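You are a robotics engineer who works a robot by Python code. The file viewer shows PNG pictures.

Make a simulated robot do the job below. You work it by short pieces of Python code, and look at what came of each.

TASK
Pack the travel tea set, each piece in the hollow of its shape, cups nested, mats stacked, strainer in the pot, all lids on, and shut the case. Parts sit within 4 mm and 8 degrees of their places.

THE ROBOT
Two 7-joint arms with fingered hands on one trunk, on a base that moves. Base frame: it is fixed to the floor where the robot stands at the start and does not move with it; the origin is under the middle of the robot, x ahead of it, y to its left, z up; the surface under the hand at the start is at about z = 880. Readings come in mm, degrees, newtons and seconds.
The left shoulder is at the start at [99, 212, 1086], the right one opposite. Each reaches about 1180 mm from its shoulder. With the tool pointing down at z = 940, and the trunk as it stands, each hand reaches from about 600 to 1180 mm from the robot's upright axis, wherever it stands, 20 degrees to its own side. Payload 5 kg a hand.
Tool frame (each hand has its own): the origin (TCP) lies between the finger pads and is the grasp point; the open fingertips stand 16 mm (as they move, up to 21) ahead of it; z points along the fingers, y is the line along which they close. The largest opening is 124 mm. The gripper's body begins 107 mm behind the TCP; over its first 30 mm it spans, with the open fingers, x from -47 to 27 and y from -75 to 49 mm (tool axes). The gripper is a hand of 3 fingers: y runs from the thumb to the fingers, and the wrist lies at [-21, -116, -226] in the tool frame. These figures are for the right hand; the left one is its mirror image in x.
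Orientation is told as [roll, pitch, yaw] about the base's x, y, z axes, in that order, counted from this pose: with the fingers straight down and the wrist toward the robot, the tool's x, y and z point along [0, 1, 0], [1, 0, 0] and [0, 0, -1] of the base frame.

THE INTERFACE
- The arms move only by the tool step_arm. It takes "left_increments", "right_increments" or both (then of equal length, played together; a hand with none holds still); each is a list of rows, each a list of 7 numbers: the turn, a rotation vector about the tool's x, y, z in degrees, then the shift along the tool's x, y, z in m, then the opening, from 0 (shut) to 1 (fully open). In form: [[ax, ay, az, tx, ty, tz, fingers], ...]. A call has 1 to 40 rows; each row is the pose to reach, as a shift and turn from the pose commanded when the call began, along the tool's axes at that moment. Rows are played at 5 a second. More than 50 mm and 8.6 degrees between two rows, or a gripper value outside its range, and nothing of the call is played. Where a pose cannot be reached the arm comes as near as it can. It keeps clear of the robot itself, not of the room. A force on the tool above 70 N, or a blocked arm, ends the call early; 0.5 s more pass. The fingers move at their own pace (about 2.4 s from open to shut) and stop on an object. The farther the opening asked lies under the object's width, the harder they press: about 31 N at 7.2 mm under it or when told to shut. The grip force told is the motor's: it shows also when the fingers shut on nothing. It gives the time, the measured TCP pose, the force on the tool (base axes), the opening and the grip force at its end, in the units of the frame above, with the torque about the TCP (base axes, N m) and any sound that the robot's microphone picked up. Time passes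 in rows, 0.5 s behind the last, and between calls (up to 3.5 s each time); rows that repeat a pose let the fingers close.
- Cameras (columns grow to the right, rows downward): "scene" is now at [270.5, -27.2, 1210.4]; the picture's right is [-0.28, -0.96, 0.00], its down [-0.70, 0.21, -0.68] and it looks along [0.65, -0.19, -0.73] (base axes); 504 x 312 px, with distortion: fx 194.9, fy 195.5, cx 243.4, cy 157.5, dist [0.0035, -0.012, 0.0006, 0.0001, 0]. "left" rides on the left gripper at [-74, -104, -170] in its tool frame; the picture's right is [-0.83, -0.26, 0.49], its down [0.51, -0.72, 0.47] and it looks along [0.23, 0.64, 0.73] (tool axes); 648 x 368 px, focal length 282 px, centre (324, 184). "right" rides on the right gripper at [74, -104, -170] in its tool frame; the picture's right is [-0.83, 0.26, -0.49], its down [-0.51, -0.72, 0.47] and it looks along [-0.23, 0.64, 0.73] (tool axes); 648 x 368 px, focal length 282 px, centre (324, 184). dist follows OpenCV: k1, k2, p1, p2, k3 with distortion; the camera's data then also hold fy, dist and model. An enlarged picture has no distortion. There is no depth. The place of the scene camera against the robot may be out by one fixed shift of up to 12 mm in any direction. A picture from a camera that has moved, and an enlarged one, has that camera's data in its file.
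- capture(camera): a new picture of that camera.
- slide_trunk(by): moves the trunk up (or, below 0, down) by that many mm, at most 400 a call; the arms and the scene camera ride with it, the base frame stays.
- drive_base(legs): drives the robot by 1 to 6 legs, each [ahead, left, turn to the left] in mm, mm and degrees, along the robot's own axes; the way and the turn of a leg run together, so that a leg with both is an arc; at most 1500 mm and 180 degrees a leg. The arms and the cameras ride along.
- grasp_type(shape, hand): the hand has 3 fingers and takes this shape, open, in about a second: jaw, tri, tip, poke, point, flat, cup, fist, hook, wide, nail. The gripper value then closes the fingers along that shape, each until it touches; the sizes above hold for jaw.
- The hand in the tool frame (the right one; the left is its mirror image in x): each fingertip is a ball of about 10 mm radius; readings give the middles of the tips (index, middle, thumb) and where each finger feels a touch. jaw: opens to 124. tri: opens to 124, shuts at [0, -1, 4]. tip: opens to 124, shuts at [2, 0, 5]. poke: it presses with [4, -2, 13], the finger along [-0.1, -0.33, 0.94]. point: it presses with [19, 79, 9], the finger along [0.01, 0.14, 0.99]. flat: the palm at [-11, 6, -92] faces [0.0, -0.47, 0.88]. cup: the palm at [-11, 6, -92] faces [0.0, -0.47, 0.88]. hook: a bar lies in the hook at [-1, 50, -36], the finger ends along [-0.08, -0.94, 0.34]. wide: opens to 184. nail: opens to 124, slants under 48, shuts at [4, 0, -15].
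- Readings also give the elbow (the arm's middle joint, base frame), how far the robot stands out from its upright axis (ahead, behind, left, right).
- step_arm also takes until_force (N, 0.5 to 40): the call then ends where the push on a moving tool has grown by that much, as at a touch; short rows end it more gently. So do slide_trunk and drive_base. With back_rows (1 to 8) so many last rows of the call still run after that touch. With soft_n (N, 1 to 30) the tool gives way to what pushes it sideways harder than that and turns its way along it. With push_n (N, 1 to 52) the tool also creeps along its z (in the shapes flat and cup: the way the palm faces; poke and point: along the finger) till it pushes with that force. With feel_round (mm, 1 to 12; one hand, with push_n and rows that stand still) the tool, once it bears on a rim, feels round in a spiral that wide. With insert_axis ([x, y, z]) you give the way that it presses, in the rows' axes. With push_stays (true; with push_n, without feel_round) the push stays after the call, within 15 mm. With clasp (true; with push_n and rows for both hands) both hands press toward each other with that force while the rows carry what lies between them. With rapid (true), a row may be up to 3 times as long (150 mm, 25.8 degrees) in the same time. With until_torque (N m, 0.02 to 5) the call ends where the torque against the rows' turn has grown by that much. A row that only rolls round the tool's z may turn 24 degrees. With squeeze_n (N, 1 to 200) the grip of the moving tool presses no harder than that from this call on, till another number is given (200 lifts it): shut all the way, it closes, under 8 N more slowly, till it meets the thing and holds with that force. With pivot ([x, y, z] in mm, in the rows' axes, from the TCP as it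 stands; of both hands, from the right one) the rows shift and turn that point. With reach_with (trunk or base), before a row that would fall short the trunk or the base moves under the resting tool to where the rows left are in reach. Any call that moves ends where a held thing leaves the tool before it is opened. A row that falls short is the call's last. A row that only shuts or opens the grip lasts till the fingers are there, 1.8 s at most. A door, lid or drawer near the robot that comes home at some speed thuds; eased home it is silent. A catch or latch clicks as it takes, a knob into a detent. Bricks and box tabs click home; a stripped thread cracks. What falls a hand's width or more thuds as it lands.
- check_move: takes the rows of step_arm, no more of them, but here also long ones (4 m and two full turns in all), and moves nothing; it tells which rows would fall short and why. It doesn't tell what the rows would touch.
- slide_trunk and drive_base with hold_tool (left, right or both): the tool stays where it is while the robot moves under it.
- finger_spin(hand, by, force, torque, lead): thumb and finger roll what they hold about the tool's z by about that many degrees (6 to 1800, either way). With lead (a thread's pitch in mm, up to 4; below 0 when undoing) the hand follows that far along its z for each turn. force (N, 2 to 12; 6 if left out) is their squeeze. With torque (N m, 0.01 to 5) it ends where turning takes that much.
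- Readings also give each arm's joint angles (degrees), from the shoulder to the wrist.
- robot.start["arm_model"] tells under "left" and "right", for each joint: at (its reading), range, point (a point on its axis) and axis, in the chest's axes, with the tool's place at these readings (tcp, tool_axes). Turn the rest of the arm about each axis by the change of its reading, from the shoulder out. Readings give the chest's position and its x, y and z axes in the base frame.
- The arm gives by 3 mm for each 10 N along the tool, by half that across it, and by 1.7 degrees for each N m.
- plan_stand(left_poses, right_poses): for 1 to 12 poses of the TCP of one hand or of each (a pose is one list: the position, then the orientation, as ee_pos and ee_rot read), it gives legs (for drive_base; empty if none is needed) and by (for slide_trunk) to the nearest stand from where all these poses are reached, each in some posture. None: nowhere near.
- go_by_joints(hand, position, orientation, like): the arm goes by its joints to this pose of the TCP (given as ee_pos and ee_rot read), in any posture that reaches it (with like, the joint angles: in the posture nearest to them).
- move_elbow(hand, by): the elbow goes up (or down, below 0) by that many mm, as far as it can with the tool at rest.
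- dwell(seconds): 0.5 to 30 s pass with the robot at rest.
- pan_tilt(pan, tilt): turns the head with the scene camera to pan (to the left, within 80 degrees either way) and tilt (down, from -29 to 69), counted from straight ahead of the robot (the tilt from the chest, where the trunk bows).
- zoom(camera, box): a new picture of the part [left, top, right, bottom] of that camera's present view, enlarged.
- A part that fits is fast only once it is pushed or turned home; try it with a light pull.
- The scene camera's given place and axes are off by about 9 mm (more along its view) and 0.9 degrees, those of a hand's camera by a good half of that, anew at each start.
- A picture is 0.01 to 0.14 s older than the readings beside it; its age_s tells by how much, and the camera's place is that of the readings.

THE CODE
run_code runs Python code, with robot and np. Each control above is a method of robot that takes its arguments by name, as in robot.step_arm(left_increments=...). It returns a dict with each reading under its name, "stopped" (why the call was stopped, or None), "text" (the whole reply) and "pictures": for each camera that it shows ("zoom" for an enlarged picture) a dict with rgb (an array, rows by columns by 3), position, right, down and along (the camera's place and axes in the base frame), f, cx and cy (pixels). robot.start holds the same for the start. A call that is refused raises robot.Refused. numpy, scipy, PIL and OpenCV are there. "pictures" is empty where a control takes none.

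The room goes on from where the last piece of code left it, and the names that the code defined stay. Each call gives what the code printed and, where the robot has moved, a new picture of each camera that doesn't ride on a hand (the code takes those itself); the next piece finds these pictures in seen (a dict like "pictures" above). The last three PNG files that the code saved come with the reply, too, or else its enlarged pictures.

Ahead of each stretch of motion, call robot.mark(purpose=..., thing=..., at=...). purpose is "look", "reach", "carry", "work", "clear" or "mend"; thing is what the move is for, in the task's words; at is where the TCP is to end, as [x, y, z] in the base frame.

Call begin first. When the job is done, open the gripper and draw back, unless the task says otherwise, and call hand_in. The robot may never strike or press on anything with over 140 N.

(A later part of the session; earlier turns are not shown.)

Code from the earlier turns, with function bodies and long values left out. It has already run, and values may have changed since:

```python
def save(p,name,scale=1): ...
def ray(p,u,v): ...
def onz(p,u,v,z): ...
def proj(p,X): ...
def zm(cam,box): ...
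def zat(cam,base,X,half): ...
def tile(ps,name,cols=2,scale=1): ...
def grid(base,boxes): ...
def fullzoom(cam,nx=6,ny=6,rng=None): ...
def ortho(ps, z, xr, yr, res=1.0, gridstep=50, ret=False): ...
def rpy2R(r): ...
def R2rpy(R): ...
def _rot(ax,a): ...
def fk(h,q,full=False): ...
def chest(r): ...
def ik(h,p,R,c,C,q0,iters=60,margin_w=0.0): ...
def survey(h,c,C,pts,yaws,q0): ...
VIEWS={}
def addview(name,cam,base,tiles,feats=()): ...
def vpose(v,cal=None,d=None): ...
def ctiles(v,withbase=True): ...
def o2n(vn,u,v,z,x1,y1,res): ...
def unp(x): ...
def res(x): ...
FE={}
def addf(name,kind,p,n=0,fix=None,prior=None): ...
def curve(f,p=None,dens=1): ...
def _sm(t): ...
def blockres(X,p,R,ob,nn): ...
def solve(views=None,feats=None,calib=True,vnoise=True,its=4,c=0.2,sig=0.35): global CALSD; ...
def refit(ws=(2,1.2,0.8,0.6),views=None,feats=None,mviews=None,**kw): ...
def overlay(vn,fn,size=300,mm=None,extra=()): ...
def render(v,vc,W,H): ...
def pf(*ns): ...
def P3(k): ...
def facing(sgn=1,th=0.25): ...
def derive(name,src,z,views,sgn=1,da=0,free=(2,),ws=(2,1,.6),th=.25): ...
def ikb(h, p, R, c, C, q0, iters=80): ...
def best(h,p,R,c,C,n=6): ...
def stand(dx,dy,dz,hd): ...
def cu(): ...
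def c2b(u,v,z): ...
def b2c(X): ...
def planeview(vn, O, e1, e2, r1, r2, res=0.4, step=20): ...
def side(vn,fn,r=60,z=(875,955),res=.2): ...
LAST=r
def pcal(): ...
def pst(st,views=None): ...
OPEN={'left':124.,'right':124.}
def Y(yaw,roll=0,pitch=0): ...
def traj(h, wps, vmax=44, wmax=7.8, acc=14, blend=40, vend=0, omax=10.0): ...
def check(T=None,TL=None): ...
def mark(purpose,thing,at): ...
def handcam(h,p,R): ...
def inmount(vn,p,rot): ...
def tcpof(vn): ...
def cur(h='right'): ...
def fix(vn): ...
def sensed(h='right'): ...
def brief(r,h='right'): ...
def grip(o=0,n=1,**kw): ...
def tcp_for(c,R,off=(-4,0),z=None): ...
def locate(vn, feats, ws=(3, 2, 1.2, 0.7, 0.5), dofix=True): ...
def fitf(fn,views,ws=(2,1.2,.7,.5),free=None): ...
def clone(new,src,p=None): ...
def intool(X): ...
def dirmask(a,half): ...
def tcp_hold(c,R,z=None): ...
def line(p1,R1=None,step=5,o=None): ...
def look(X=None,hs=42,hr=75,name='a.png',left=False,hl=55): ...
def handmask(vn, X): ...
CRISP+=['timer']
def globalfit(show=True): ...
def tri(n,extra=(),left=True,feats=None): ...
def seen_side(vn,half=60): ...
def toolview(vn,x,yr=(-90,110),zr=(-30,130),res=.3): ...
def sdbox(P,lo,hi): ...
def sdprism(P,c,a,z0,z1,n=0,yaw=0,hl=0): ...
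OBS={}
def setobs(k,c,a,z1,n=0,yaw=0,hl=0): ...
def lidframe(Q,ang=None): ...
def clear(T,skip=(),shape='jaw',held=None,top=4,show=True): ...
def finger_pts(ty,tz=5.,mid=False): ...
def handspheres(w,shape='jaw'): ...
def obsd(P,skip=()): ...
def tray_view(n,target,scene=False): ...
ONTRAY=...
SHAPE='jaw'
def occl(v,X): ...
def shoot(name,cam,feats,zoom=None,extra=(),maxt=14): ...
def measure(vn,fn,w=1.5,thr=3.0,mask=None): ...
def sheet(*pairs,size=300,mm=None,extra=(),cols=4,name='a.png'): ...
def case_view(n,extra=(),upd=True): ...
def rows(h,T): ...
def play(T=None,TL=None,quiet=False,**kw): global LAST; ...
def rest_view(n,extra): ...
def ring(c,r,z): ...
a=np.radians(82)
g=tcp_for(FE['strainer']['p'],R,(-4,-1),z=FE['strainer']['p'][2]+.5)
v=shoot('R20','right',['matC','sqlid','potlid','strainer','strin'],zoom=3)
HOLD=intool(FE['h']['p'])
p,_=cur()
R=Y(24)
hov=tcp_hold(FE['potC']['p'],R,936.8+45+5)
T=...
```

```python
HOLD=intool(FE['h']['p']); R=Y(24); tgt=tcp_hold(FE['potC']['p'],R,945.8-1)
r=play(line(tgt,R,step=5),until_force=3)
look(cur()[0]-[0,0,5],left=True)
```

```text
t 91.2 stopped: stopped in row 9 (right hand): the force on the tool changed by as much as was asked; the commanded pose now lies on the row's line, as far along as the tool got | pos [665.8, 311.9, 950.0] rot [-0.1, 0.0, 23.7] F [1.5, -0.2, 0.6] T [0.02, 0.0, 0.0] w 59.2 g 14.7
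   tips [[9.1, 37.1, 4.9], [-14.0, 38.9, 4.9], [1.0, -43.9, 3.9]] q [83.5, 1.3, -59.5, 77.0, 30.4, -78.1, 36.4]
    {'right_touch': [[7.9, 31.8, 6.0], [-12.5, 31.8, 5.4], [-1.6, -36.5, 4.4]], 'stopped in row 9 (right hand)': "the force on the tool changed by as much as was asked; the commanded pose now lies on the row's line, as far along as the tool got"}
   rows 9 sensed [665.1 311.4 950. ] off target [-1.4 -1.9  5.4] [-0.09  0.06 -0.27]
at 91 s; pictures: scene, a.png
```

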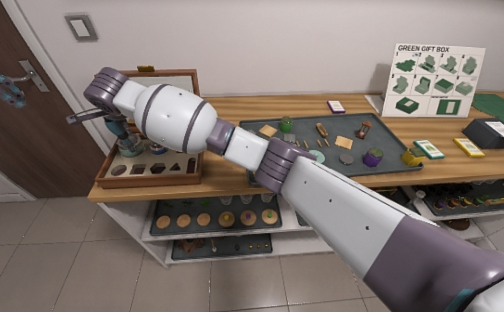

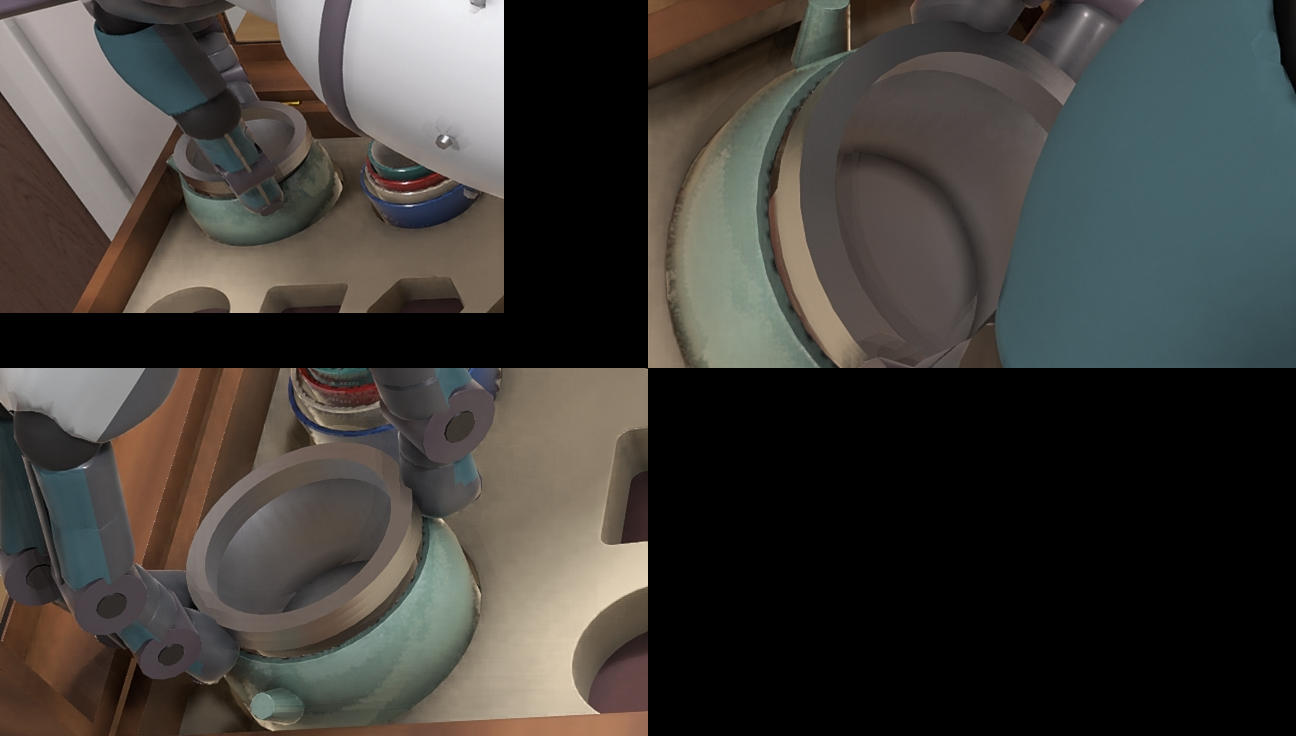

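```python
setobs('potC',FE['potC']['p'],36,946)
p,R=cur(); y=R[:,1]; mark('clear','strainer',p+[0,0,30])
r=play([(p+[0,0,0],R,67),(p+[0,0,.5]-0.5*y,R,73),(p+[0,0,1.5]-1*y,R,78),(p+[0,0,5]-1*y,R,80),(p+[0,0,15]-1*y,R,80),(p+[0,0,28]-2*y,R,80)])
look(FE['potC']['p'][:3]+[0,0,5],left=True)
```

```text
t 93.8 stopped: None | pos [663.1, 309.7, 978.1] rot [-0.1, 0.1, 23.7] F [-0.8, 0.4, 0.9] T [0.0, -0.02, -0.01] w 80.1 g 0.0
   tips [[9.4, 48.9, 4.7], [-16.5, 49.2, 4.9], [-0.3, -50.5, 3.8]] q [84.8, 1.3, -58.4, 78.4, 31.2, -80.6, 36.3]
   rows 6 sensed [663.1 310.7 977.8] off target [-0.2  0.1 -0.2] [0.06 0.08 0.08]
at 94 s; pictures: scene, a.png
```

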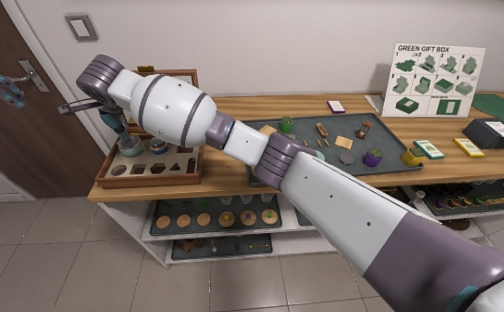

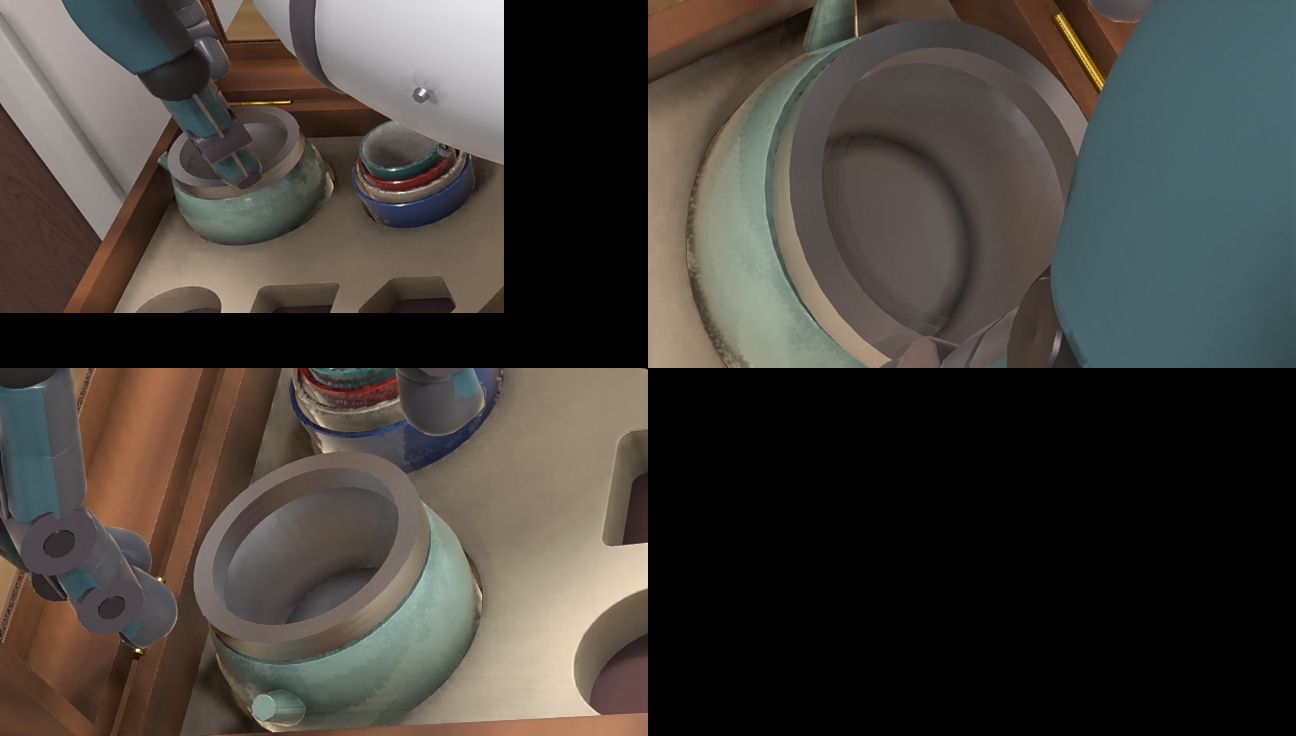

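```python
R=Y(20); kp=FE['potlid']['p']; p,_=cur()
T=traj('right',[([p[0]-25,p[1]-12,1015],Y(24),None),([560,60,1020],Y(22),None),([kp[0]+10,kp[1]+25,1005],R,110)],blend=[30,120]); clear(T); check(T)
mark('reach','pot lid',[kp[0],kp[1],907]); play(T,quiet=True)
def shape(s):
    global LAST,SHAPE
    LAST=robot.grasp_type(shape=s,hand='right'); SHAPE=s; OPEN['right']=124.; brief(LAST)
shape('tip')
T=traj('right',[([kp[0],kp[1],975],R,60),([kp[0],kp[1],940],R,34)],blend=20,omax=12); play(T)
fs=tray_view(22,'potlid'); print(fs); locate('R22',[k for k in fs if k in CRISP])
rest_view(22,ring(FE['Hpot']['p'],42,945)+[cur()[0]+[0,0,dz] for dz in(-30,20,70)])
clone('strC','strin',np.r_[FE['potC']['p'][:2],945.8,29.1]); fitf('strC',['S22','L22'],free=(0,1,2),ws=(1.5,1,.6))
tile([VIEWS['R22']['base'],overlay('S22','potlid',368,mm=110),overlay('L22','strC',368,mm=50),overlay('R22','potlid',368,mm=70)],'a.png',2)
```

```text
clear: [('lid', (15.9, 0, [-14, 75, -44])), ('potC', (22.9, 0, [-12, 47, 15])), ('spout', (36.8, 0, [12, 51, 15])), ('wallB', (42.5, 0, [-20, 47, 15]))]
19 rows: every row is in reach
right fingertips at the last pose, as now bent (base frame): [[535.0, -276.0, 1000.0], [545.0, -299.0, 1000.0], [446.0, -319.0, 1001.0]]
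t 99.0 stopped: None | pos [492.3, -300.4, 1004.1] rot [-0.3, -0.3, 20.3] F [-0.6, -0.5, 0.4] T [0.0, -0.01, 0.01] w 118.6 g 0.1
   tips [[-1.0, 71.3, 3.3], [-12.3, -3.4, -50.2], [-0.2, -71.3, 2.1]] q [51.8, 73.3, -26.6, 119.1, 67.8, -63.8, 17.3]
t 101.7 stopped: None | pos [482.0, -326.2, 941.0] rot [-0.2, -0.3, 20.3] F [0.3, 0.6, -0.6] T [0.0, 0.01, -0.01] w 35.5 g 0.0
   tips [[0.5, 26.3, 6.4], [-12.5, -4.3, -57.1], [-0.7, -28.7, 3.7]] q [43.7, 76.3, -27.4, 117.3, 66.1, -54.1, 15.6]
   rows 11 sensed [ 482.5 -325.4  940.1] off target [0.8 1.9 0.1] [-0.12 -0.34  0.35]
['matA', 'matB', 'matC', 'matD', 'sqlid', 'potlid', 'gtin']
R22 [-0.04 -0.01 -0.    0.6   0.43 -0.07] matA:72/0.02 matB:72/0.03 matC:16/0.02 matD:72/0.05 sqlid:64/0.07 potlid:54/0.07
fix R22 [ 482.66 -325.86  939.77] [-0.25 -0.22 20.36] was off by [ 1.04  1.47 -0.23] [-0.16 -0.29  0.36]
S22 [-0.01  0.    0.01  0.   -0.1  -0.1 ] Hround:72/0.05 Hmat:72/0.07 Hsq:72/0.04 Hhex:78/0.05 Htri:69/0.06 Hscoop:40/0.06
L22 [ 0.02  0.    0.01 -0.05 -0.18  0.15] Hround:60/0.03 Hmat:69/0.03 Hsq:72/0.02 Hhex:78/0.03 Htri:69/0.03 Hscoop:64/0.02
strC      [666.2 307.6 946.3  29.1] [0.1 0.1 0.1 0. ]
     {'S22': (68, 0.07), 'L22': (72, 0.04)}
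at 102 s; pictures: scene, a.png
```

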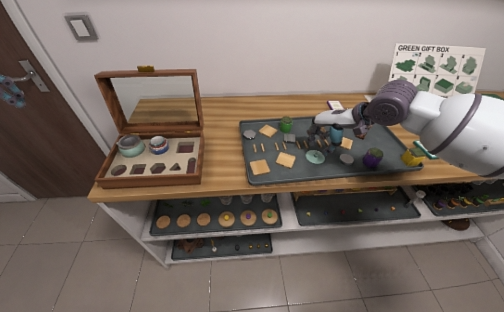

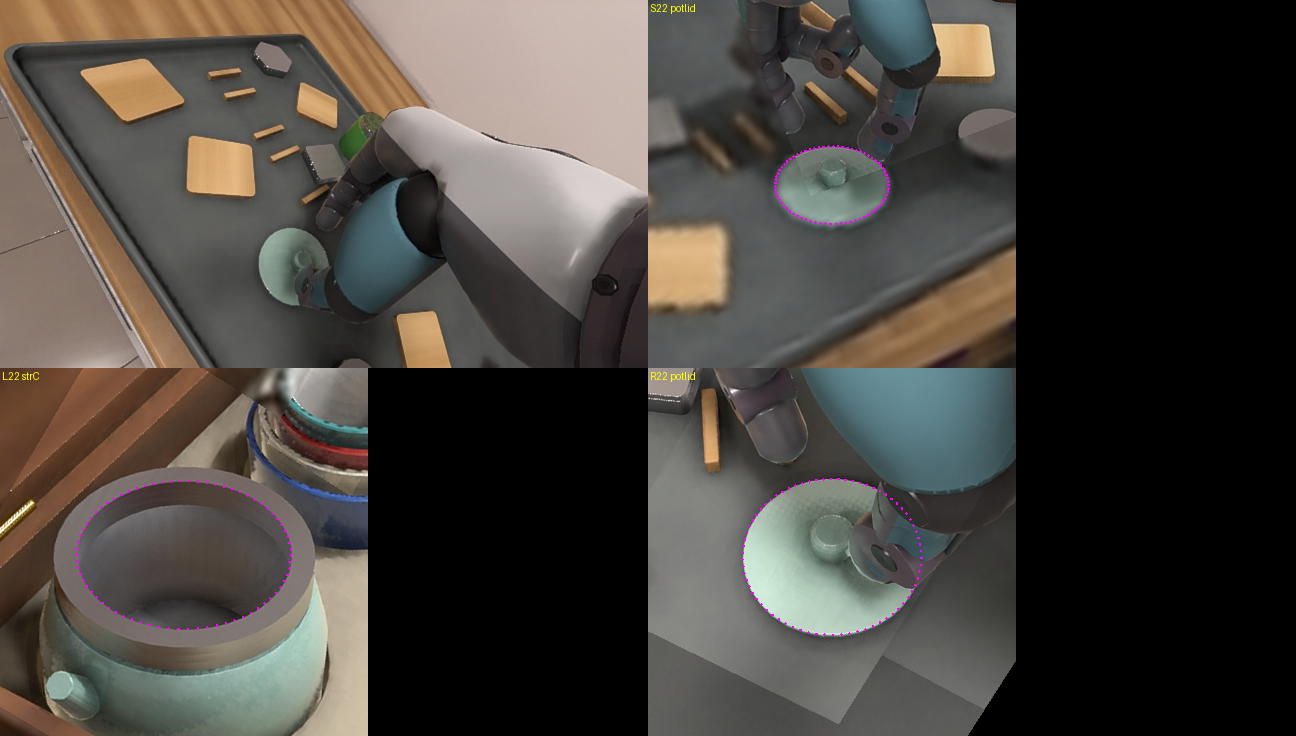

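```python
g=tcp_for(kp,R,(0.3,-1),z=903)
T=traj('right',[([g[0],g[1],914],R,None)],acc=10); play(T,quiet=True)
r=play(line(g,R,step=2),until_force=2)
v=shoot('R23','right',['matA','matB','sqlid','potlid'],zoom=3); locate('R23',[k for k in v['feats'] if k!='potlid']); print('lid top below TCP',cur()[0][2]-FE['potlid']['p'][2],intool(FE['potlid']['p']))
look(cur()[0]-[0,0,8],hr=55)
```

```text
t 104.5 stopped: stopped in row 5 (right hand): the force on the tool changed by as much as was asked; the commanded pose now lies on the row's line, as far along as the tool got | pos [482.0, -327.4, 906.6] rot [0.1, 0.0, 19.8] F [-0.1, -0.3, 1.1] T [0.03, -0.01, -0.02] w 32.2 g 0.1
   tips [[1.3, 26.0, 4.8], [-13.1, -3.9, -57.2], [0.3, -27.1, 4.6]] q [41.9, 75.0, -28.4, 115.8, 64.0, -52.3, 15.7]
    {'right_touch': [[5.1, 29.1, 17.3], None, None], 'stopped in row 5 (right hand)': "the force on the tool changed by as much as was asked; the commanded pose now lies on the row's line, as far along as the tool got"}
   rows 6 sensed [ 481.  -328.   907.1] off target [-1.7 -0.7  4.1] [ 0.1   0.17 -0.19]
R23 [ 0.07  0.04 -0.07  0.81 -1.8   1.11] matA:72/0.02 matB:72/0.03 sqlid:58/0.05
fix R23 [ 482.84 -327.48  908.03] [ 0.12  0.14 19.87] was off by [1.83 0.47 0.9 ] [-0.03 -0.    0.07]
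lid top below TCP 19.931086133481358 [ 0.51019965 -1.05000023 19.93476454]
at 105 s; pictures: scene, a.png
```

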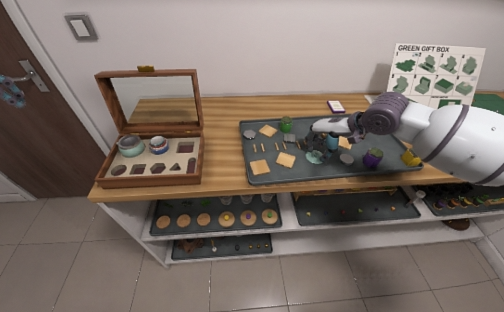

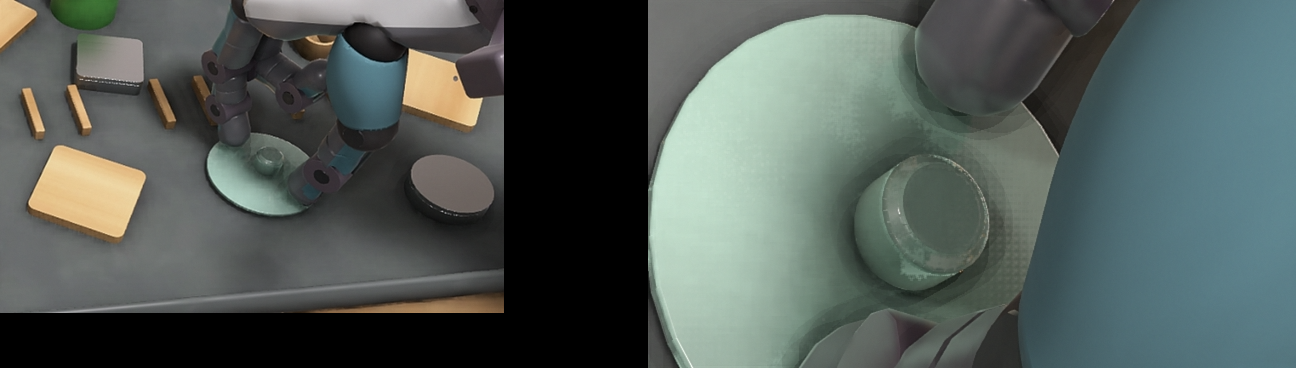

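```python
p,R=cur(); r=play([(p+[0,0,.3],R,0)]*3,squeeze_n=9)
v=shoot('R24','right',['matA','matB','sqlid','potlid'],zoom=3); locate('R24',[k for k in v['feats'] if k!='potlid'])
clone('h','potlid'); fitf('h',['R24'],free=(0,1),ws=(2,1,.6)); HOLD=intool(FE['h']['p']); print(HOLD)
look(cur()[0]-[0,0,8],hr=55)
```

```text
t 105.8 stopped: None | pos [482.0, -327.6, 910.3] rot [0.1, 0.0, 19.9] F [1.9, 0.6, 4.7] T [0.08, -0.14, 0.0] w 11.4 g 0.0
   tips [[3.5, 15.1, 6.0], [-13.1, -3.9, -57.2], [0.1, -21.1, 3.8]] q [41.9, 75.1, -28.3, 115.8, 64.1, -52.1, 15.7]
    {'left_mean force': [-0.17, 0.07, -0.04], 'right_mean force': [1.25, 0.64, 3.76], 'right_touch': [[5.8, 18.1, 18.3], None, [-0.1, -12.2, 5.7]]}
   rows 3 sensed [ 482.5 -327.9  910. ] off target [-0.3 -0.4  1.6] [ 0.08 -0.19 -0.01]
R24 [ 0.03 -0.   -0.04 -0.03 -1.08  0.16] matA:72/0.03 matB:72/0.02 sqlid:65/0.07
fix R24 [ 483.48 -327.2   910.21] [ 0.13 -0.11 19.89] was off by [0.64 0.27 1.88] [ 0.09 -0.23  0.01]
h         [ 479.3 -328.5  888.1   33.9] [0.1 0.1 0.  0. ]
     {'R24': (43, 0.05)}
[ 0.17127532 -4.35578293 22.10808237]
at 106 s; pictures: scene, a.png
```

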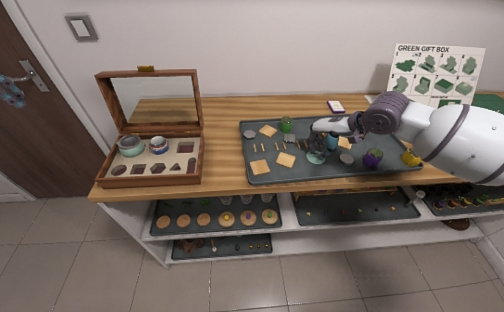

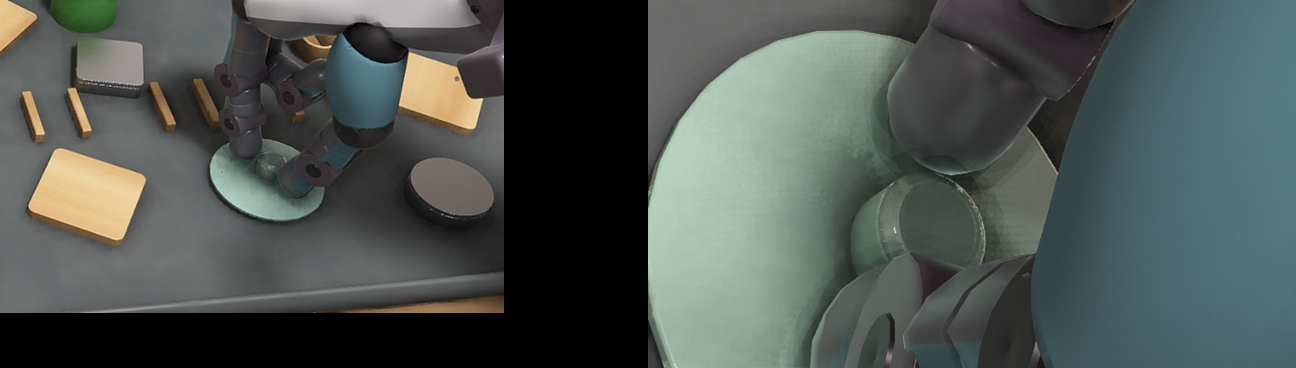

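```python
p,R=cur(); q=p+[0,0,1.5]; r=play([(q,R,0)]*4,squeeze_n=9)
v=shoot('R25','right',['matA','matB','sqlid','potlid'],zoom=3); locate('R25',[k for k in v['feats'] if k!='potlid'])
fitf('h',['R25'],free=(0,1),ws=(2,1,.6)); HOLD=intool(FE['h']['p']); print(HOLD)
look(cur()[0]-[0,0,8],hr=55)
```

```text
t 107.1 stopped: None | pos [482.8, -329.3, 911.0] rot [0.1, 0.2, 19.9] F [-1.1, -0.4, 1.5] T [-0.05, -0.01, 0.02] w 8.6 g 9.4
   tips [[2.5, 11.3, 4.7], [-12.3, -4.4, -66.8], [-1.0, -19.8, 2.5]] q [42.0, 75.1, -28.3, 115.8, 64.3, -52.4, 15.6]
    {'left_mean force': [0.07, 0.15, 0.3], 'right_mean force': [-0.14, -0.01, 0.39], 'right_touch': [[3.9, 4.5, 7.2], None, [-1.0, -11.8, 5.0]]}
   rows 4 sensed [ 483.  -329.4  910.6] off target [-0.4 -2.2 -1.1] [-0.11  0.29 -0.07]
R25 [ 0.05 -0.04 -0.09 -0.81 -0.86 -0.37] matA:72/0.03 matB:72/0.03 sqlid:66/0.05
fix R25 [ 483.02 -328.15  910.75] [ 0.13  0.2  19.88] was off by [-0.46 -0.94 -0.96] [-0.11  0.29 -0.  ]
h         [ 478.9 -329.9  888.1   33.9] [0.1 0.1 0.  0. ]
     {'R25': (44, 0.14)}
[-0.27864336 -4.37885249 22.66632827]
at 107 s; pictures: scene, a.png
```

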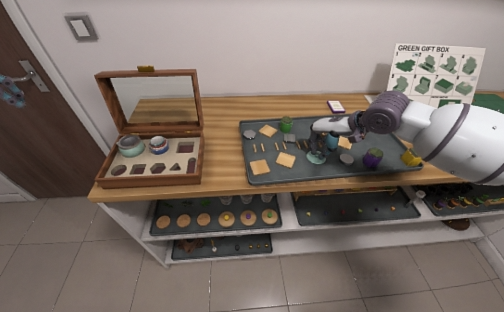

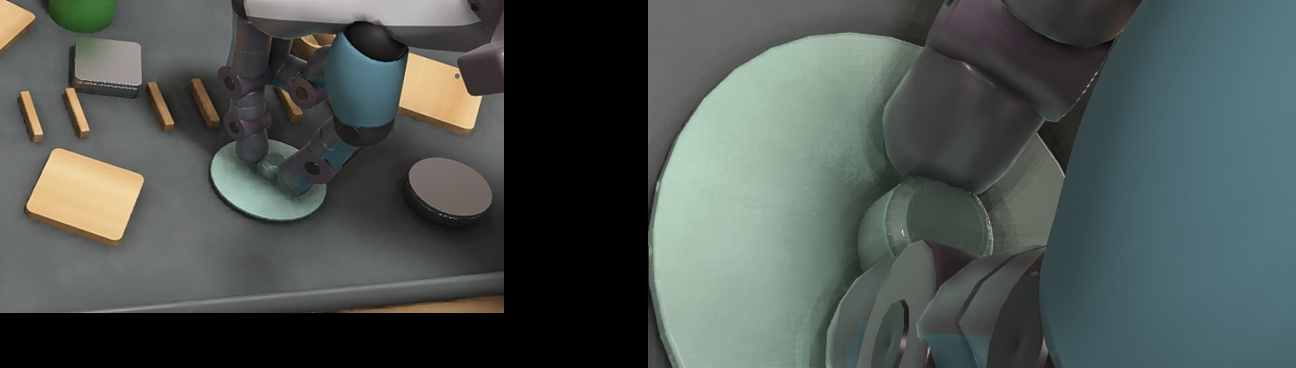

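```python
addf('knob','circ',np.r_[FE['potlid']['p'][:2],903,6.0]); fitf('knob',['R22','R23','R1','S0','S1'],ws=(1.5,1,.6,.4))
p,R=cur(); mark('carry','pot lid',[666,308,972])
r=play([(p+[0,0,z],R,0) for z in(3,9,18,28)])
tri(26,left=False,feats=['matA','matB','sqlid','rlid','matC'],extra=ring(cur()[0],36,cur()[0][2]-22)); locate('R26',[k for k in VIEWS['R26']['feats'] if k in('matA','matB','sqlid')]); locate('S26',[k for k in VIEWS['S26']['feats'] if k in('matA','matB','rlid')])
clone('h','potlid',np.r_[cur()[0]+cur()[1]@HOLD,33.9]); fitf('h',['R26','S26'],free=(0,1,2),ws=(2,1,.6)); print(intool(FE['h']['p']))
sheet(('R26','h'),('S26','h'),('R22','knob'),('S1','knob'),size=330)
```

```text
knob      [ 481.7 -327.4  904.     6.2] [0.1 0.  0.1 0. ]
     {'R22': (64, 0.31), 'R23': (71, 0.12), 'R1': (72, 0.05), 'S0': (64, 0.16), 'S1': (58, 0.08)}
t 108.4 stopped: None | pos [483.3, -327.8, 937.3] rot [0.1, 0.1, 19.9] F [0.4, 0.0, 0.3] T [0.0, 0.01, -0.01] w 8.6 g 9.1
   tips [[2.5, 11.3, 4.7], [-13.6, -3.0, -71.1], [-1.0, -19.8, 2.5]] q [43.6, 76.0, -27.2, 116.8, 66.2, -54.6, 15.7]
    {'right_touch': [[3.7, 4.3, 6.0], None, [-0.4, -12.8, 5.3]]}
   rows 4 sensed [ 483.1 -327.8  937.8] off target [ 0.   0.4 -0.9] [-0.11 -0.08  0.01]
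R26 [-0.   -0.05  0.05 -0.06 -0.13  0.32] matA:72/0.02 matB:72/0.02 sqlid:65/0.06
fix R26 [ 483.07 -327.5   937.79] [ 0.    0.22 19.86] was off by [ 0.04  0.64 -0.96] [-0.12 -0.02 -0.02]
S26 [-0.   -0.    0.04  0.02 -0.19  0.05] matA:72/0.04 matB:72/0.03 rlid:72/0.06
h         [ 478.8 -329.1  914.4   33.9] [0.1 0.1 0.2 0. ]
     {'R26': (44, 0.13), 'S26': (51, 0.1)}
[-0.05047601 -4.50507978 23.37276111]
at 108 s; pictures: scene, a.png
```

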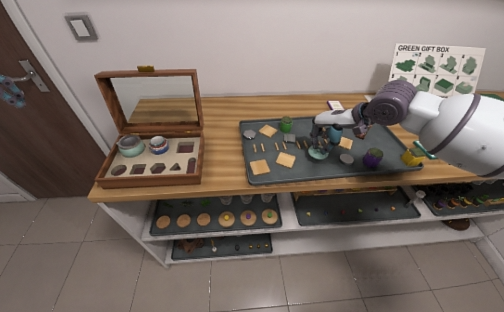

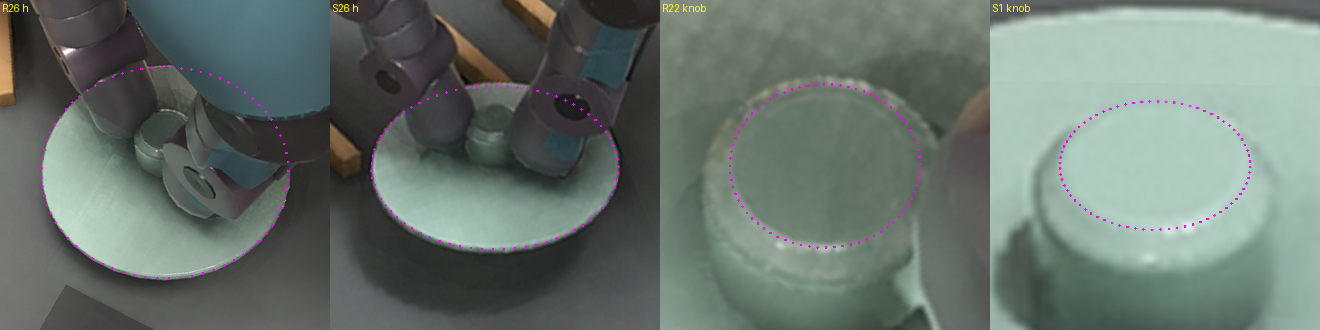

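```python
HOLD=intool(FE['h']['p']); OBS.pop('potlid'); ONTRAY.remove('potlid')
p,_=cur(); R=Y(24); hov=tcp_hold(FE['strC']['p'],R,946.3+5+8)
T=traj('right',[([p[0]+5,p[1]+15,1015],None,None),([575,60,1025],Y(22),None),([hov[0],hov[1],1015],R,None),(hov,R,None)],blend=[50,150,25],acc=11)
clear(T,held=10,shape='tip'); check(T)
play(T)
case_view(27,extra=ring(FE['potC']['p'],38,946)+ring(FE['potC']['p'],38,962))
clone('h','potlid',np.r_[cur()[0]+cur()[1]@HOLD,33.9]); fitf('h',['R27','S27','L27'],free=(0,1,2),ws=(1.5,1,.6)); print(intool(FE['h']['p'])); pf('strC')
clone('hb','strC'); FE['hb']['p'][3]=35.4
sheet(('R27','h'),('S27','h'),('L27','h'),size=440,mm=65,extra=['hb'],cols=3)
```

```text
clear: [('potC', (18.3, 21, [-5, -12, 16])), ('spout', (32.3, 21, [8, 13, 15])), ('lid', (33.2, 19, [-10, 20, -115])), ('tray', (43.3, 0, [-5, -12, 16]))]
22 rows: every row is in reach
right fingertips at the last pose, as now bent (base frame): [[678.0, 316.0, 977.0], [672.0, 296.0, 1053.0], [651.0, 300.0, 979.0]]
t 113.2 stopped: None | pos [669.1, 310.0, 981.7] rot [-0.1, -0.1, 24.3] F [0.6, 0.3, -0.6] T [0.0, 0.0, 0.01] w 8.7 g 8.9
   tips [[2.5, 11.3, 4.7], [-13.6, -3.0, -71.1], [0.0, -18.7, 3.7]] q [85.1, 1.1, -57.8, 77.6, 31.4, -80.3, 35.2]
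    {'right_touch': [[2.8, 3.9, 5.8], None, [0.9, -11.0, 7.0]]}
   rows 22 sensed [669.2 309.9 982.1] off target [-1.1  0.4 -0.5] [-0.04 -0.09  0.28]
S27 [-0.01 -0.    0.03  0.37 -0.06 -0.25] Hround:72/0.06 Hmat:51/0.13 Hsq:72/0.04 Hhex:78/0.07 Htri:69/0.06 Hscoop:40/0.08
L27 [ 0.02  0.    0.   -0.13 -0.16  0.1 ] Hround:60/0.03 Hmat:67/0.07 Hsq:72/0.02 Hhex:78/0.04 Htri:69/0.05 Hscoop:64/0.08
R27 [ 0.01  0.    0.01 -0.04 -0.25  0.16] Hround:72/0.03
fix R27 [669.43 310.03 982.36] [-0.06 -0.06 24.27] was off by [-0.86  0.6  -0.32] [-0.03 -0.08  0.27]
h         [665.3 308.7 958.2  33.9] [0.1 0.1 0.2 0. ]
     {'R27': (42, 0.06), 'S27': (60, 0.42), 'L27': (52, 0.4)}
[ 0.49373586 -4.38850281 24.17386599]
strC      [666.2 307.6 946.3  29.1] [0.1 0.1 0.1 0. ]
at 113 s; pictures: scene, a.png
```

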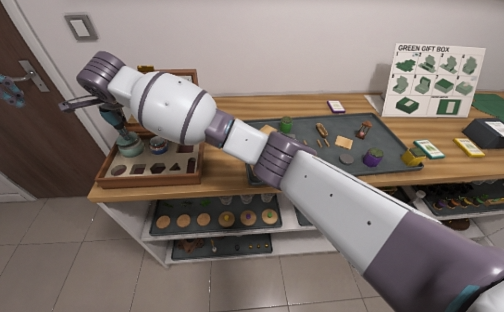

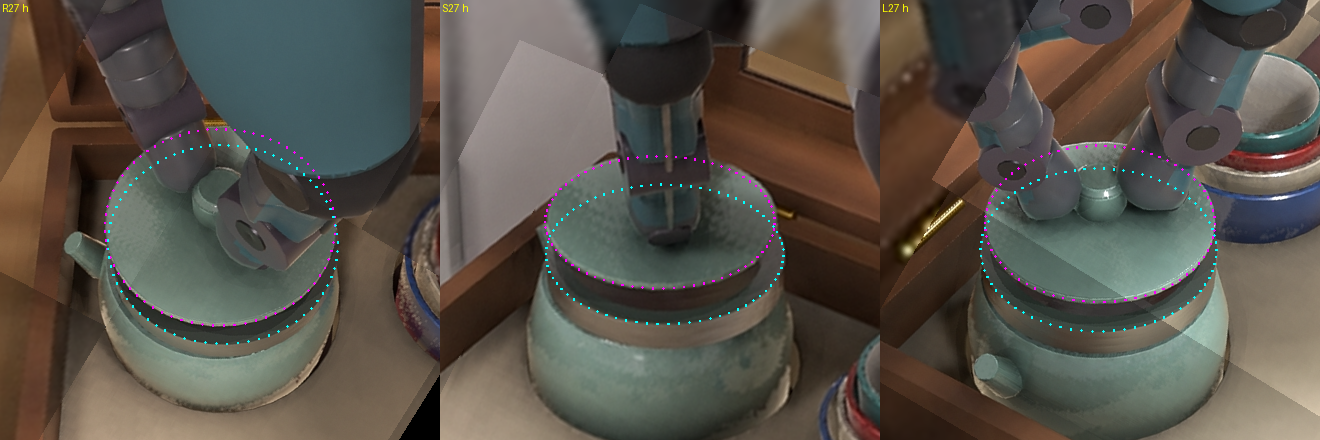

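```python
HOLD=intool(FE['h']['p']); R=cur()[1]; tgt=tcp_hold(FE['strC']['p'],R,946.3)
r=play(line(tgt,R,step=2.5),until_force=2)
case_view(28,extra=ring(FE['potC']['p'],38,946)+ring(FE['potC']['p'],38,955))
clone('h','potlid',np.r_[cur()[0]+cur()[1]@HOLD,33.9]); fitf('h',['R28','S28','L28'],free=(0,1,2),ws=(1.5,1,.6)); print(intool(FE['h']['p']))
sheet(('R28','h'),('S28','h'),('L28','h'),size=440,mm=55,extra=['hb'],cols=3)
```

```text
t 115.0 stopped: stopped in row 5 (right hand): the force on the tool changed by as much as was asked; the commanded pose now lies on the row's line, as far along as the tool got | pos [670.7, 307.5, 971.0] rot [-0.1, -0.2, 24.3] F [-0.7, 0.4, 1.2] T [0.02, 0.03, 0.01] w 8.7 g 9.5
   tips [[2.5, 11.3, 4.7], [-13.6, -3.0, -71.1], [0.0, -18.7, 3.7]] q [84.4, 1.2, -58.0, 77.4, 30.9, -79.4, 35.0]
    {'right_touch': [[2.5, 4.3, 6.6], None, [1.0, -11.6, 6.5]], 'stopped in row 5 (right hand)': "the force on the tool changed by as much as was asked; the commanded pose now lies on the row's line, as far along as the tool got"}
   rows 5 sensed [670.6 308.1 971. ] off target [ 0.2 -0.8  0.5] [ 0.06 -0.17 -0.05]
S28 [-0.   -0.    0.01  0.36  0.04 -0.33] Hround:72/0.07 Hmat:39/0.10 Hsq:72/0.06 Hhex:78/0.05 Htri:69/0.05 Hscoop:40/0.11
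L28 [ 0.03  0.01 -0.   -0.15 -0.1   0.08] Hround:59/0.04 Hmat:57/0.07 Hsq:72/0.02 Hhex:78/0.04 Htri:69/0.04 Hscoop:64/0.08
R28 [-0.01 -0.   -0.    0.03  0.1  -0.33] Hround:72/0.03
fix R28 [670.26 308.33 971.14] [-0.06 -0.25 24.18] was off by [-0.33  0.21  0.17] [ 0.02 -0.   -0.04]
h         [666.  307.  948.   33.9] [0.1 0.1 0.1 0. ]
     {'R28': (43, 0.23), 'S28': (54, 0.54), 'L28': (50, 0.22)}
[ 0.58834527 -4.51249339 23.15353234]
at 115 s; pictures: scene, a.png
```

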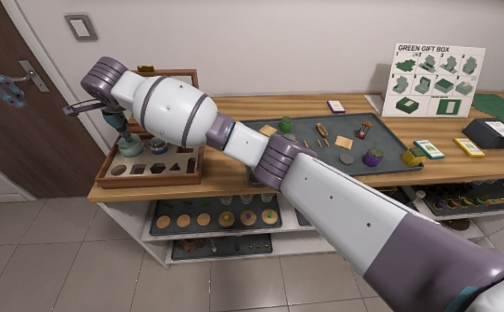

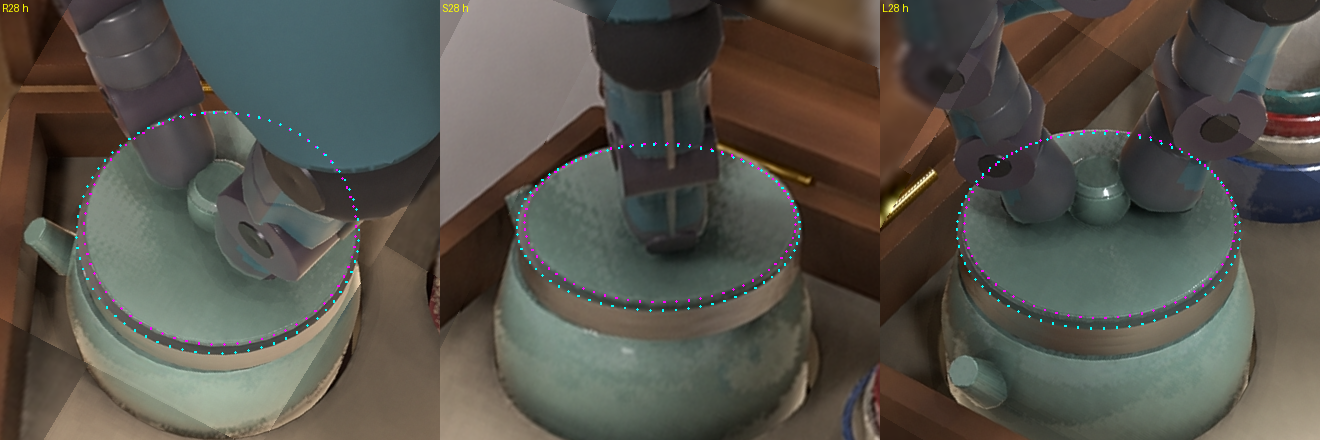

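```python
p,R=cur(); mark('clear','pot lid',p+[0,0,25])
r=play([(p+[0,0,.5],R,18),(p+[0,0,1.5],R,26),(p+[0,0,5],R,32),(p+[0,0,14],R,38),(p+[0,0,26],R,44)],quiet=True)
setobs('potC',FE['potC']['p'],36,950); setobs('knobC',FE['potC']['p'],8,964)
addf('rib','rect',[537.5,-408.5,889.4,20,-7,3]); fitf('rib',['R0','R1','S0','S1','S3'],ws=(2,1.5,1,.6))
pf('scoop')
a=np.radians(FE['scoop']['p'][4]); e=np.array([np.cos(a),np.sin(a)]); n=np.array([-e[1],e[0]]); d=FE['rib']['p'][:2]-FE['scoop']['p'][:2]; print('rib along/left of the scoop',d@e,d@n)
tile([overlay('R1','rib',400,mm=70,extra=['scoop']),overlay('R0','rib',400,mm=70,extra=['scoop']),overlay('R22','scoop',400,mm=60),overlay('S1','scoop',400)],'a.png',4)
```

```text
rib       [ 537.1 -407.7  890.6   19.8   -8.1    2.9] [0.  0.  0.  0.  0.1 0. ]
     {'R0': (96, 0.03), 'R1': (96, 0.06), 'S0': (96, 0.04), 'S1': (96, 0.07), 'S3': (96, 0.04)}
scoop     [ 605.3 -422.   900.7   12.2   -7.    26. ] [0.1 0.  0.1 0.  0.1 0.1]
rib along/left of the scoop -69.47318425335216 5.937236481180451
at 118 s; pictures: scene, a.png
```

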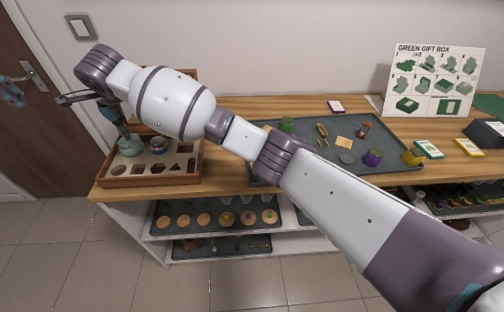

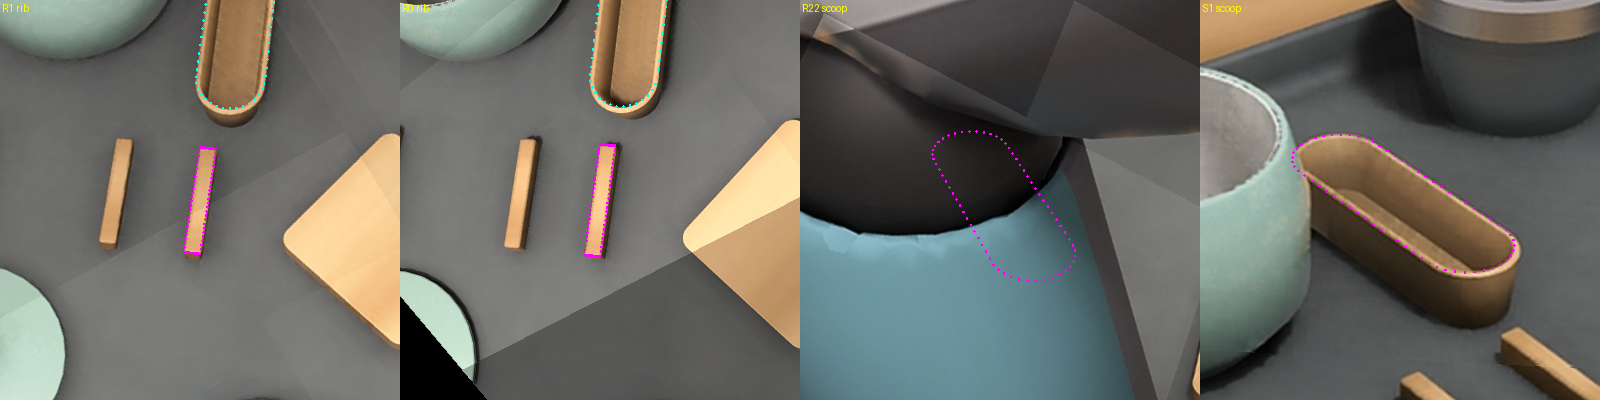

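```python
tile([toolview('L28',2,(-60,60),(-30,70),.18),toolview('L28',11,(-60,60),(-30,70),.18),toolview('R28',11,(-60,60),(-30,70),.18),toolview('S25' if 'S25' in VIEWS else 'S26',2,(-60,60),(-30,70),.18)],'a.png',2)
print(intool(vpose(VIEWS['L28'])[0]).round())
c,C=chest(LAST); q=np.array(LAST['right_joint angles'])
for P,y in [([605,-410,905],-97),([605,-410,1000],-97),([570,-100,1000],-99),([535,125,1000],-101),([535,125,925],-101)]:
    o=best('right',P,Y(y),c,C,8); print(P,y,[(round(m),q.round().astype(int).tolist()) for m,q in o[:3]])
T=traj('right',[([640,295,1020],None,None),([570,60,1020],Y(-20),None),([605,-410,1000],Y(-97),None),([605,-410,910],Y(-97),None)],blend=[30,120,25])
check(T)
T2=T+[]
p,R=cur()
LT=[(np.array([570,60,1020.]),Y(-20),30),(np.array([605,-410,1000.]),Y(-97),30),(np.array([605,-410,905.]),Y(-97),30),(np.array([605,-410,1000.]),Y(-97),30),(np.array([535,125,1000.]),Y(-101),30),(np.array([535,125,925.]),Y(-101),30)]
check(LT)
```

```text
[ 373.    6. -304.]
[605, -410, 905] -97 [(16, [110, 54, -104, 87, -118, 99, -47]), (15, [65, -8, 30, 87, -61, -99, 53]), (15, [65, -8, 30, 87, -61, -99, 53])]
[605, -410, 1000] -97 [(17, [128, 53, -119, 90, -108, 98, -47]), (17, [128, 53, -119, 90, -108, 98, -47]), (17, [128, 53, -119, 90, -108, 98, -47])]
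[570, -100, 1000] -99 [(17, [133, 25, -125, 96, -85, 98, -18]), (11, [134, 25, -126, 96, 96, -98, 161]), (-4, [62, -27, 8, 96, -78, -118, 61])]
[535, 125, 1000] -101 [(3, [139, -3, -132, 85, 118, -91, 169]), (-15, [59, -38, -6, 85, -78, -129, 82]), (-15, [59, -38, -6, 85, -79, -129, 82])]
[535, 125, 925] -101 [(17, [125, 2, -122, 83, -76, 98, -5]), (-12, [54, -35, -8, 83, -72, -126, 89]), (-12, [54, -35, -8, 83, -72, -126, 89])]
23 rows: every row is in reach
right fingertips at the last pose, as now bent (base frame): [[600.0, -442.0, 905.0], [592.0, -405.0, 967.0], [608.0, -378.0, 906.0]]
6 rows: every row is in reach
right fingertips at the last pose, as now bent (base frame): [[528.0, 93.0, 920.0], [523.0, 131.0, 982.0], [541.0, 157.0, 921.0]]
at 118 s; pictures: scene, a.png
```

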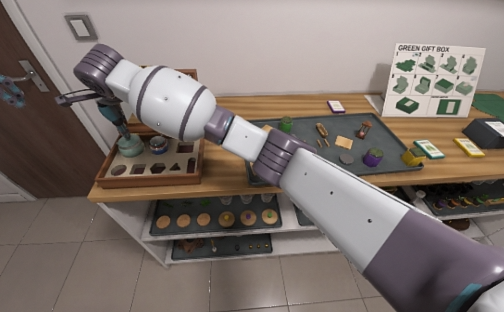

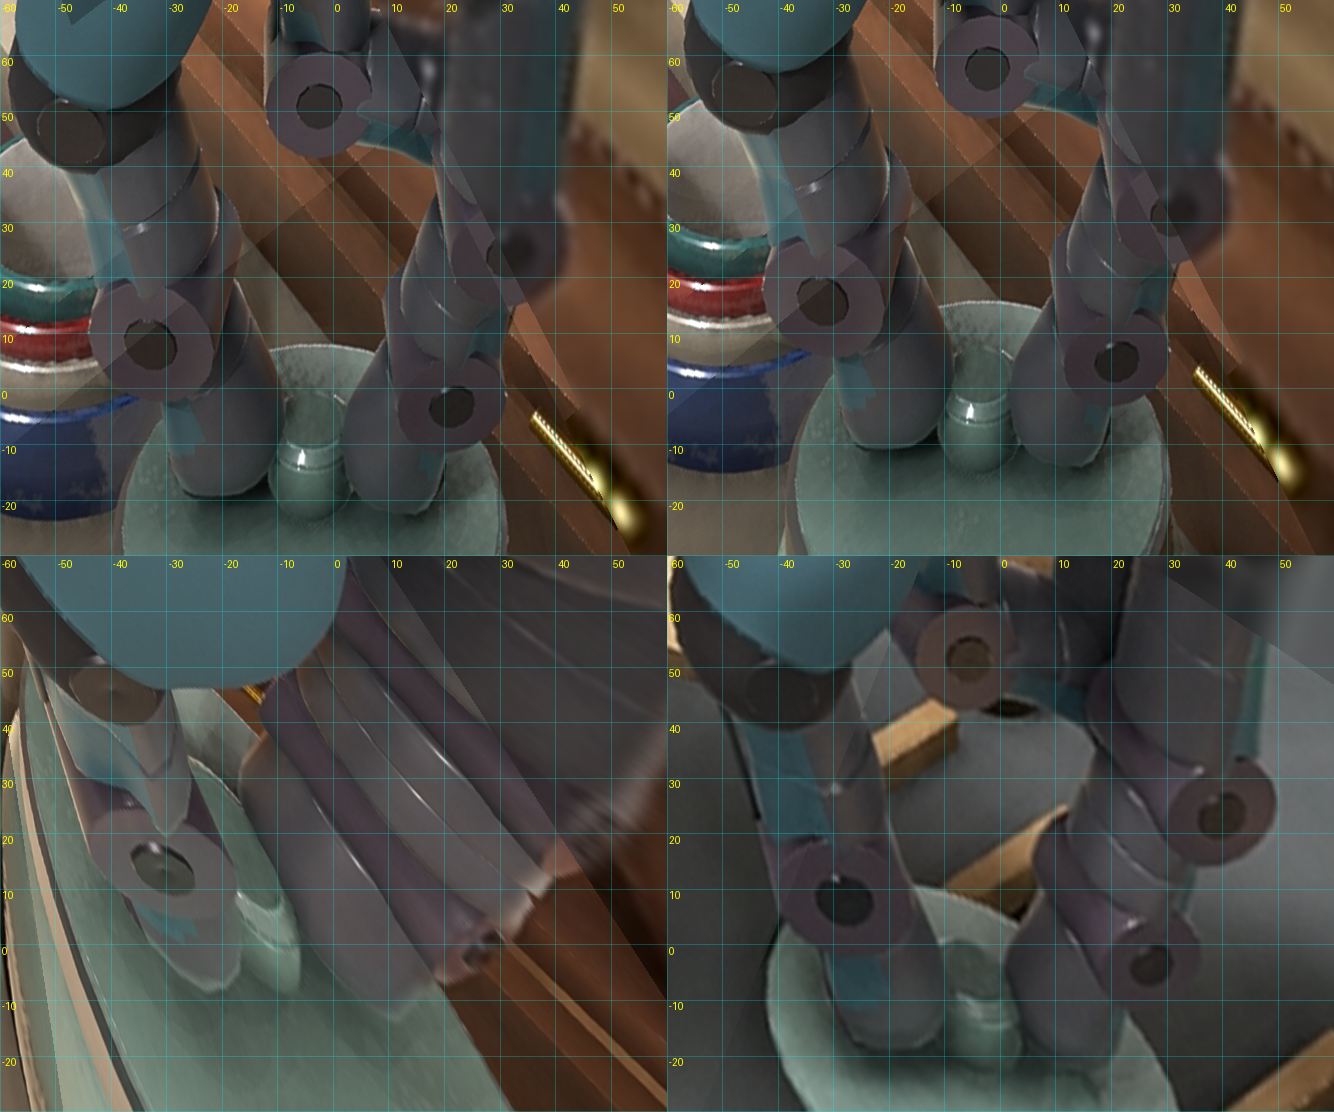

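```python
R=Y(-7); sp=FE['scoop']['p']; p,_=cur(); c=sp[:2]+[-1,0.1]; g=tcp_for(c,R,(1,-1.6),z=950)
T=traj('right',[([p[0]-25,p[1]-12,1018],Y(22),None),([570,60,1020],Y(10),30),([g[0],g[1],1000],R,18),(g,R,18)],blend=[25,120,30]); clear(T,shape='tip'); check(T)
mark('reach','scoop',g-[0,0,38]); play(T)
fs=tray_view(29,'scoop'); print(fs)
VIEWS['R29']['tiles']+=[zat('right',VIEWS['R29']['base'],sp[:3],100)]
locate('R29',[k for k in fs if k in CRISP])
rest_view(29,ring(FE['Hpot']['p'],40,948)+ring(sp,40,900)+[cur()[0]])
clone('plC','potlid',np.r_[FE['strC']['p'][:2],948,33.9]); fitf('plC',['S29','L29'],free=(0,1,2),ws=(1.5,1,.6))
clone('scin','scoop',[c[0],c[1],sp[2],10.3,-7,27]); fitf('scin',['R29','R0','R1'],ws=(.8,.6,.4))
clone('scout','scoop',[c[0],c[1],sp[2],12.3,-7,27]); fitf('scout',['R29','R0','R1'],ws=(.8,.6,.4))
sheet(('R29','scin'),('R0','scin'),('L29','plC'),size=440,mm=52,extra=['scout'],cols=3)
```

```text
clear: [('knobC', (27.9, 0, [0, 31, 15])), ('scoop', (30.1, 21, [-5, -16, 16])), ('potC', (34.1, 0, [5, -31, 17])), ('lid', (36.1, 0, [2, 50, -39]))]
22 rows: every row is in reach
right fingertips at the last pose, as now bent (base frame): [[637.0, -427.0, 945.0], [600.0, -436.0, 1007.0], [572.0, -419.0, 946.0]]
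t 122.3 stopped: None | pos [604.5, -424.2, 950.0] rot [0.2, 0.1, -6.9] F [0.2, 0.6, -1.0] T [0.0, -0.01, 0.01] w 18.7 g 0.1
   tips [[1.5, 18.5, 5.3], [-12.9, -4.0, -56.8], [-0.5, -19.5, 3.4]] q [55.3, 62.1, -26.0, 98.7, 50.8, -69.0, 28.6]
   rows 22 sensed [ 605.2 -423.8  949.6] off target [-0.6 -0.7 -0.4] [0.25 0.14 0.08]
['matC', 'matD', 'sqlid', 'gtin', 'scoop']
R29 [ 0.   -0.   -0.02 -0.03 -0.24  0.28] matC:26/0.02 matD:72/0.02 sqlid:70/0.04
fix R29 [ 605.94 -423.52  949.22] [ 0.24  0.2  -6.91] was off by [ 0.17 -0.43 -0.78] [0.26 0.17 0.09]
S29 [-0.01 -0.    0.01 -0.05 -0.11 -0.07] Hround:72/0.05 Hmat:72/0.06 Hsq:72/0.05 Hhex:78/0.05 Htri:69/0.05 Hscoop:40/0.06
L29 [ 0.02 -0.    0.01 -0.07 -0.1   0.18] Hround:59/0.04 Hmat:70/0.04 Hsq:72/0.03 Hhex:78/0.03 Htri:69/0.03 Hscoop:64/0.03
plC       [666.6 306.8 948.1  33.9] [0.1 0.1 0.1 0. ]
     {'S29': (72, 0.27), 'L29': (72, 0.09)}
scin      [ 604.3 -421.8  901.3   10.5   -6.9   27.1] [0.1 0.  0.2 0.  0.1 0.1]
     {'R29': (49, 0.07), 'R0': (53, 0.05), 'R1': (62, 0.06)}
scout     [ 604.3 -421.8  900.5   12.2   -6.9   27. ] [0.1 0.  0.1 0.  0.1 0.1]
     {'R29': (49, 0.03), 'R0': (57, 0.03), 'R1': (64, 0.03)}
at 122 s; pictures: scene, a.png
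```

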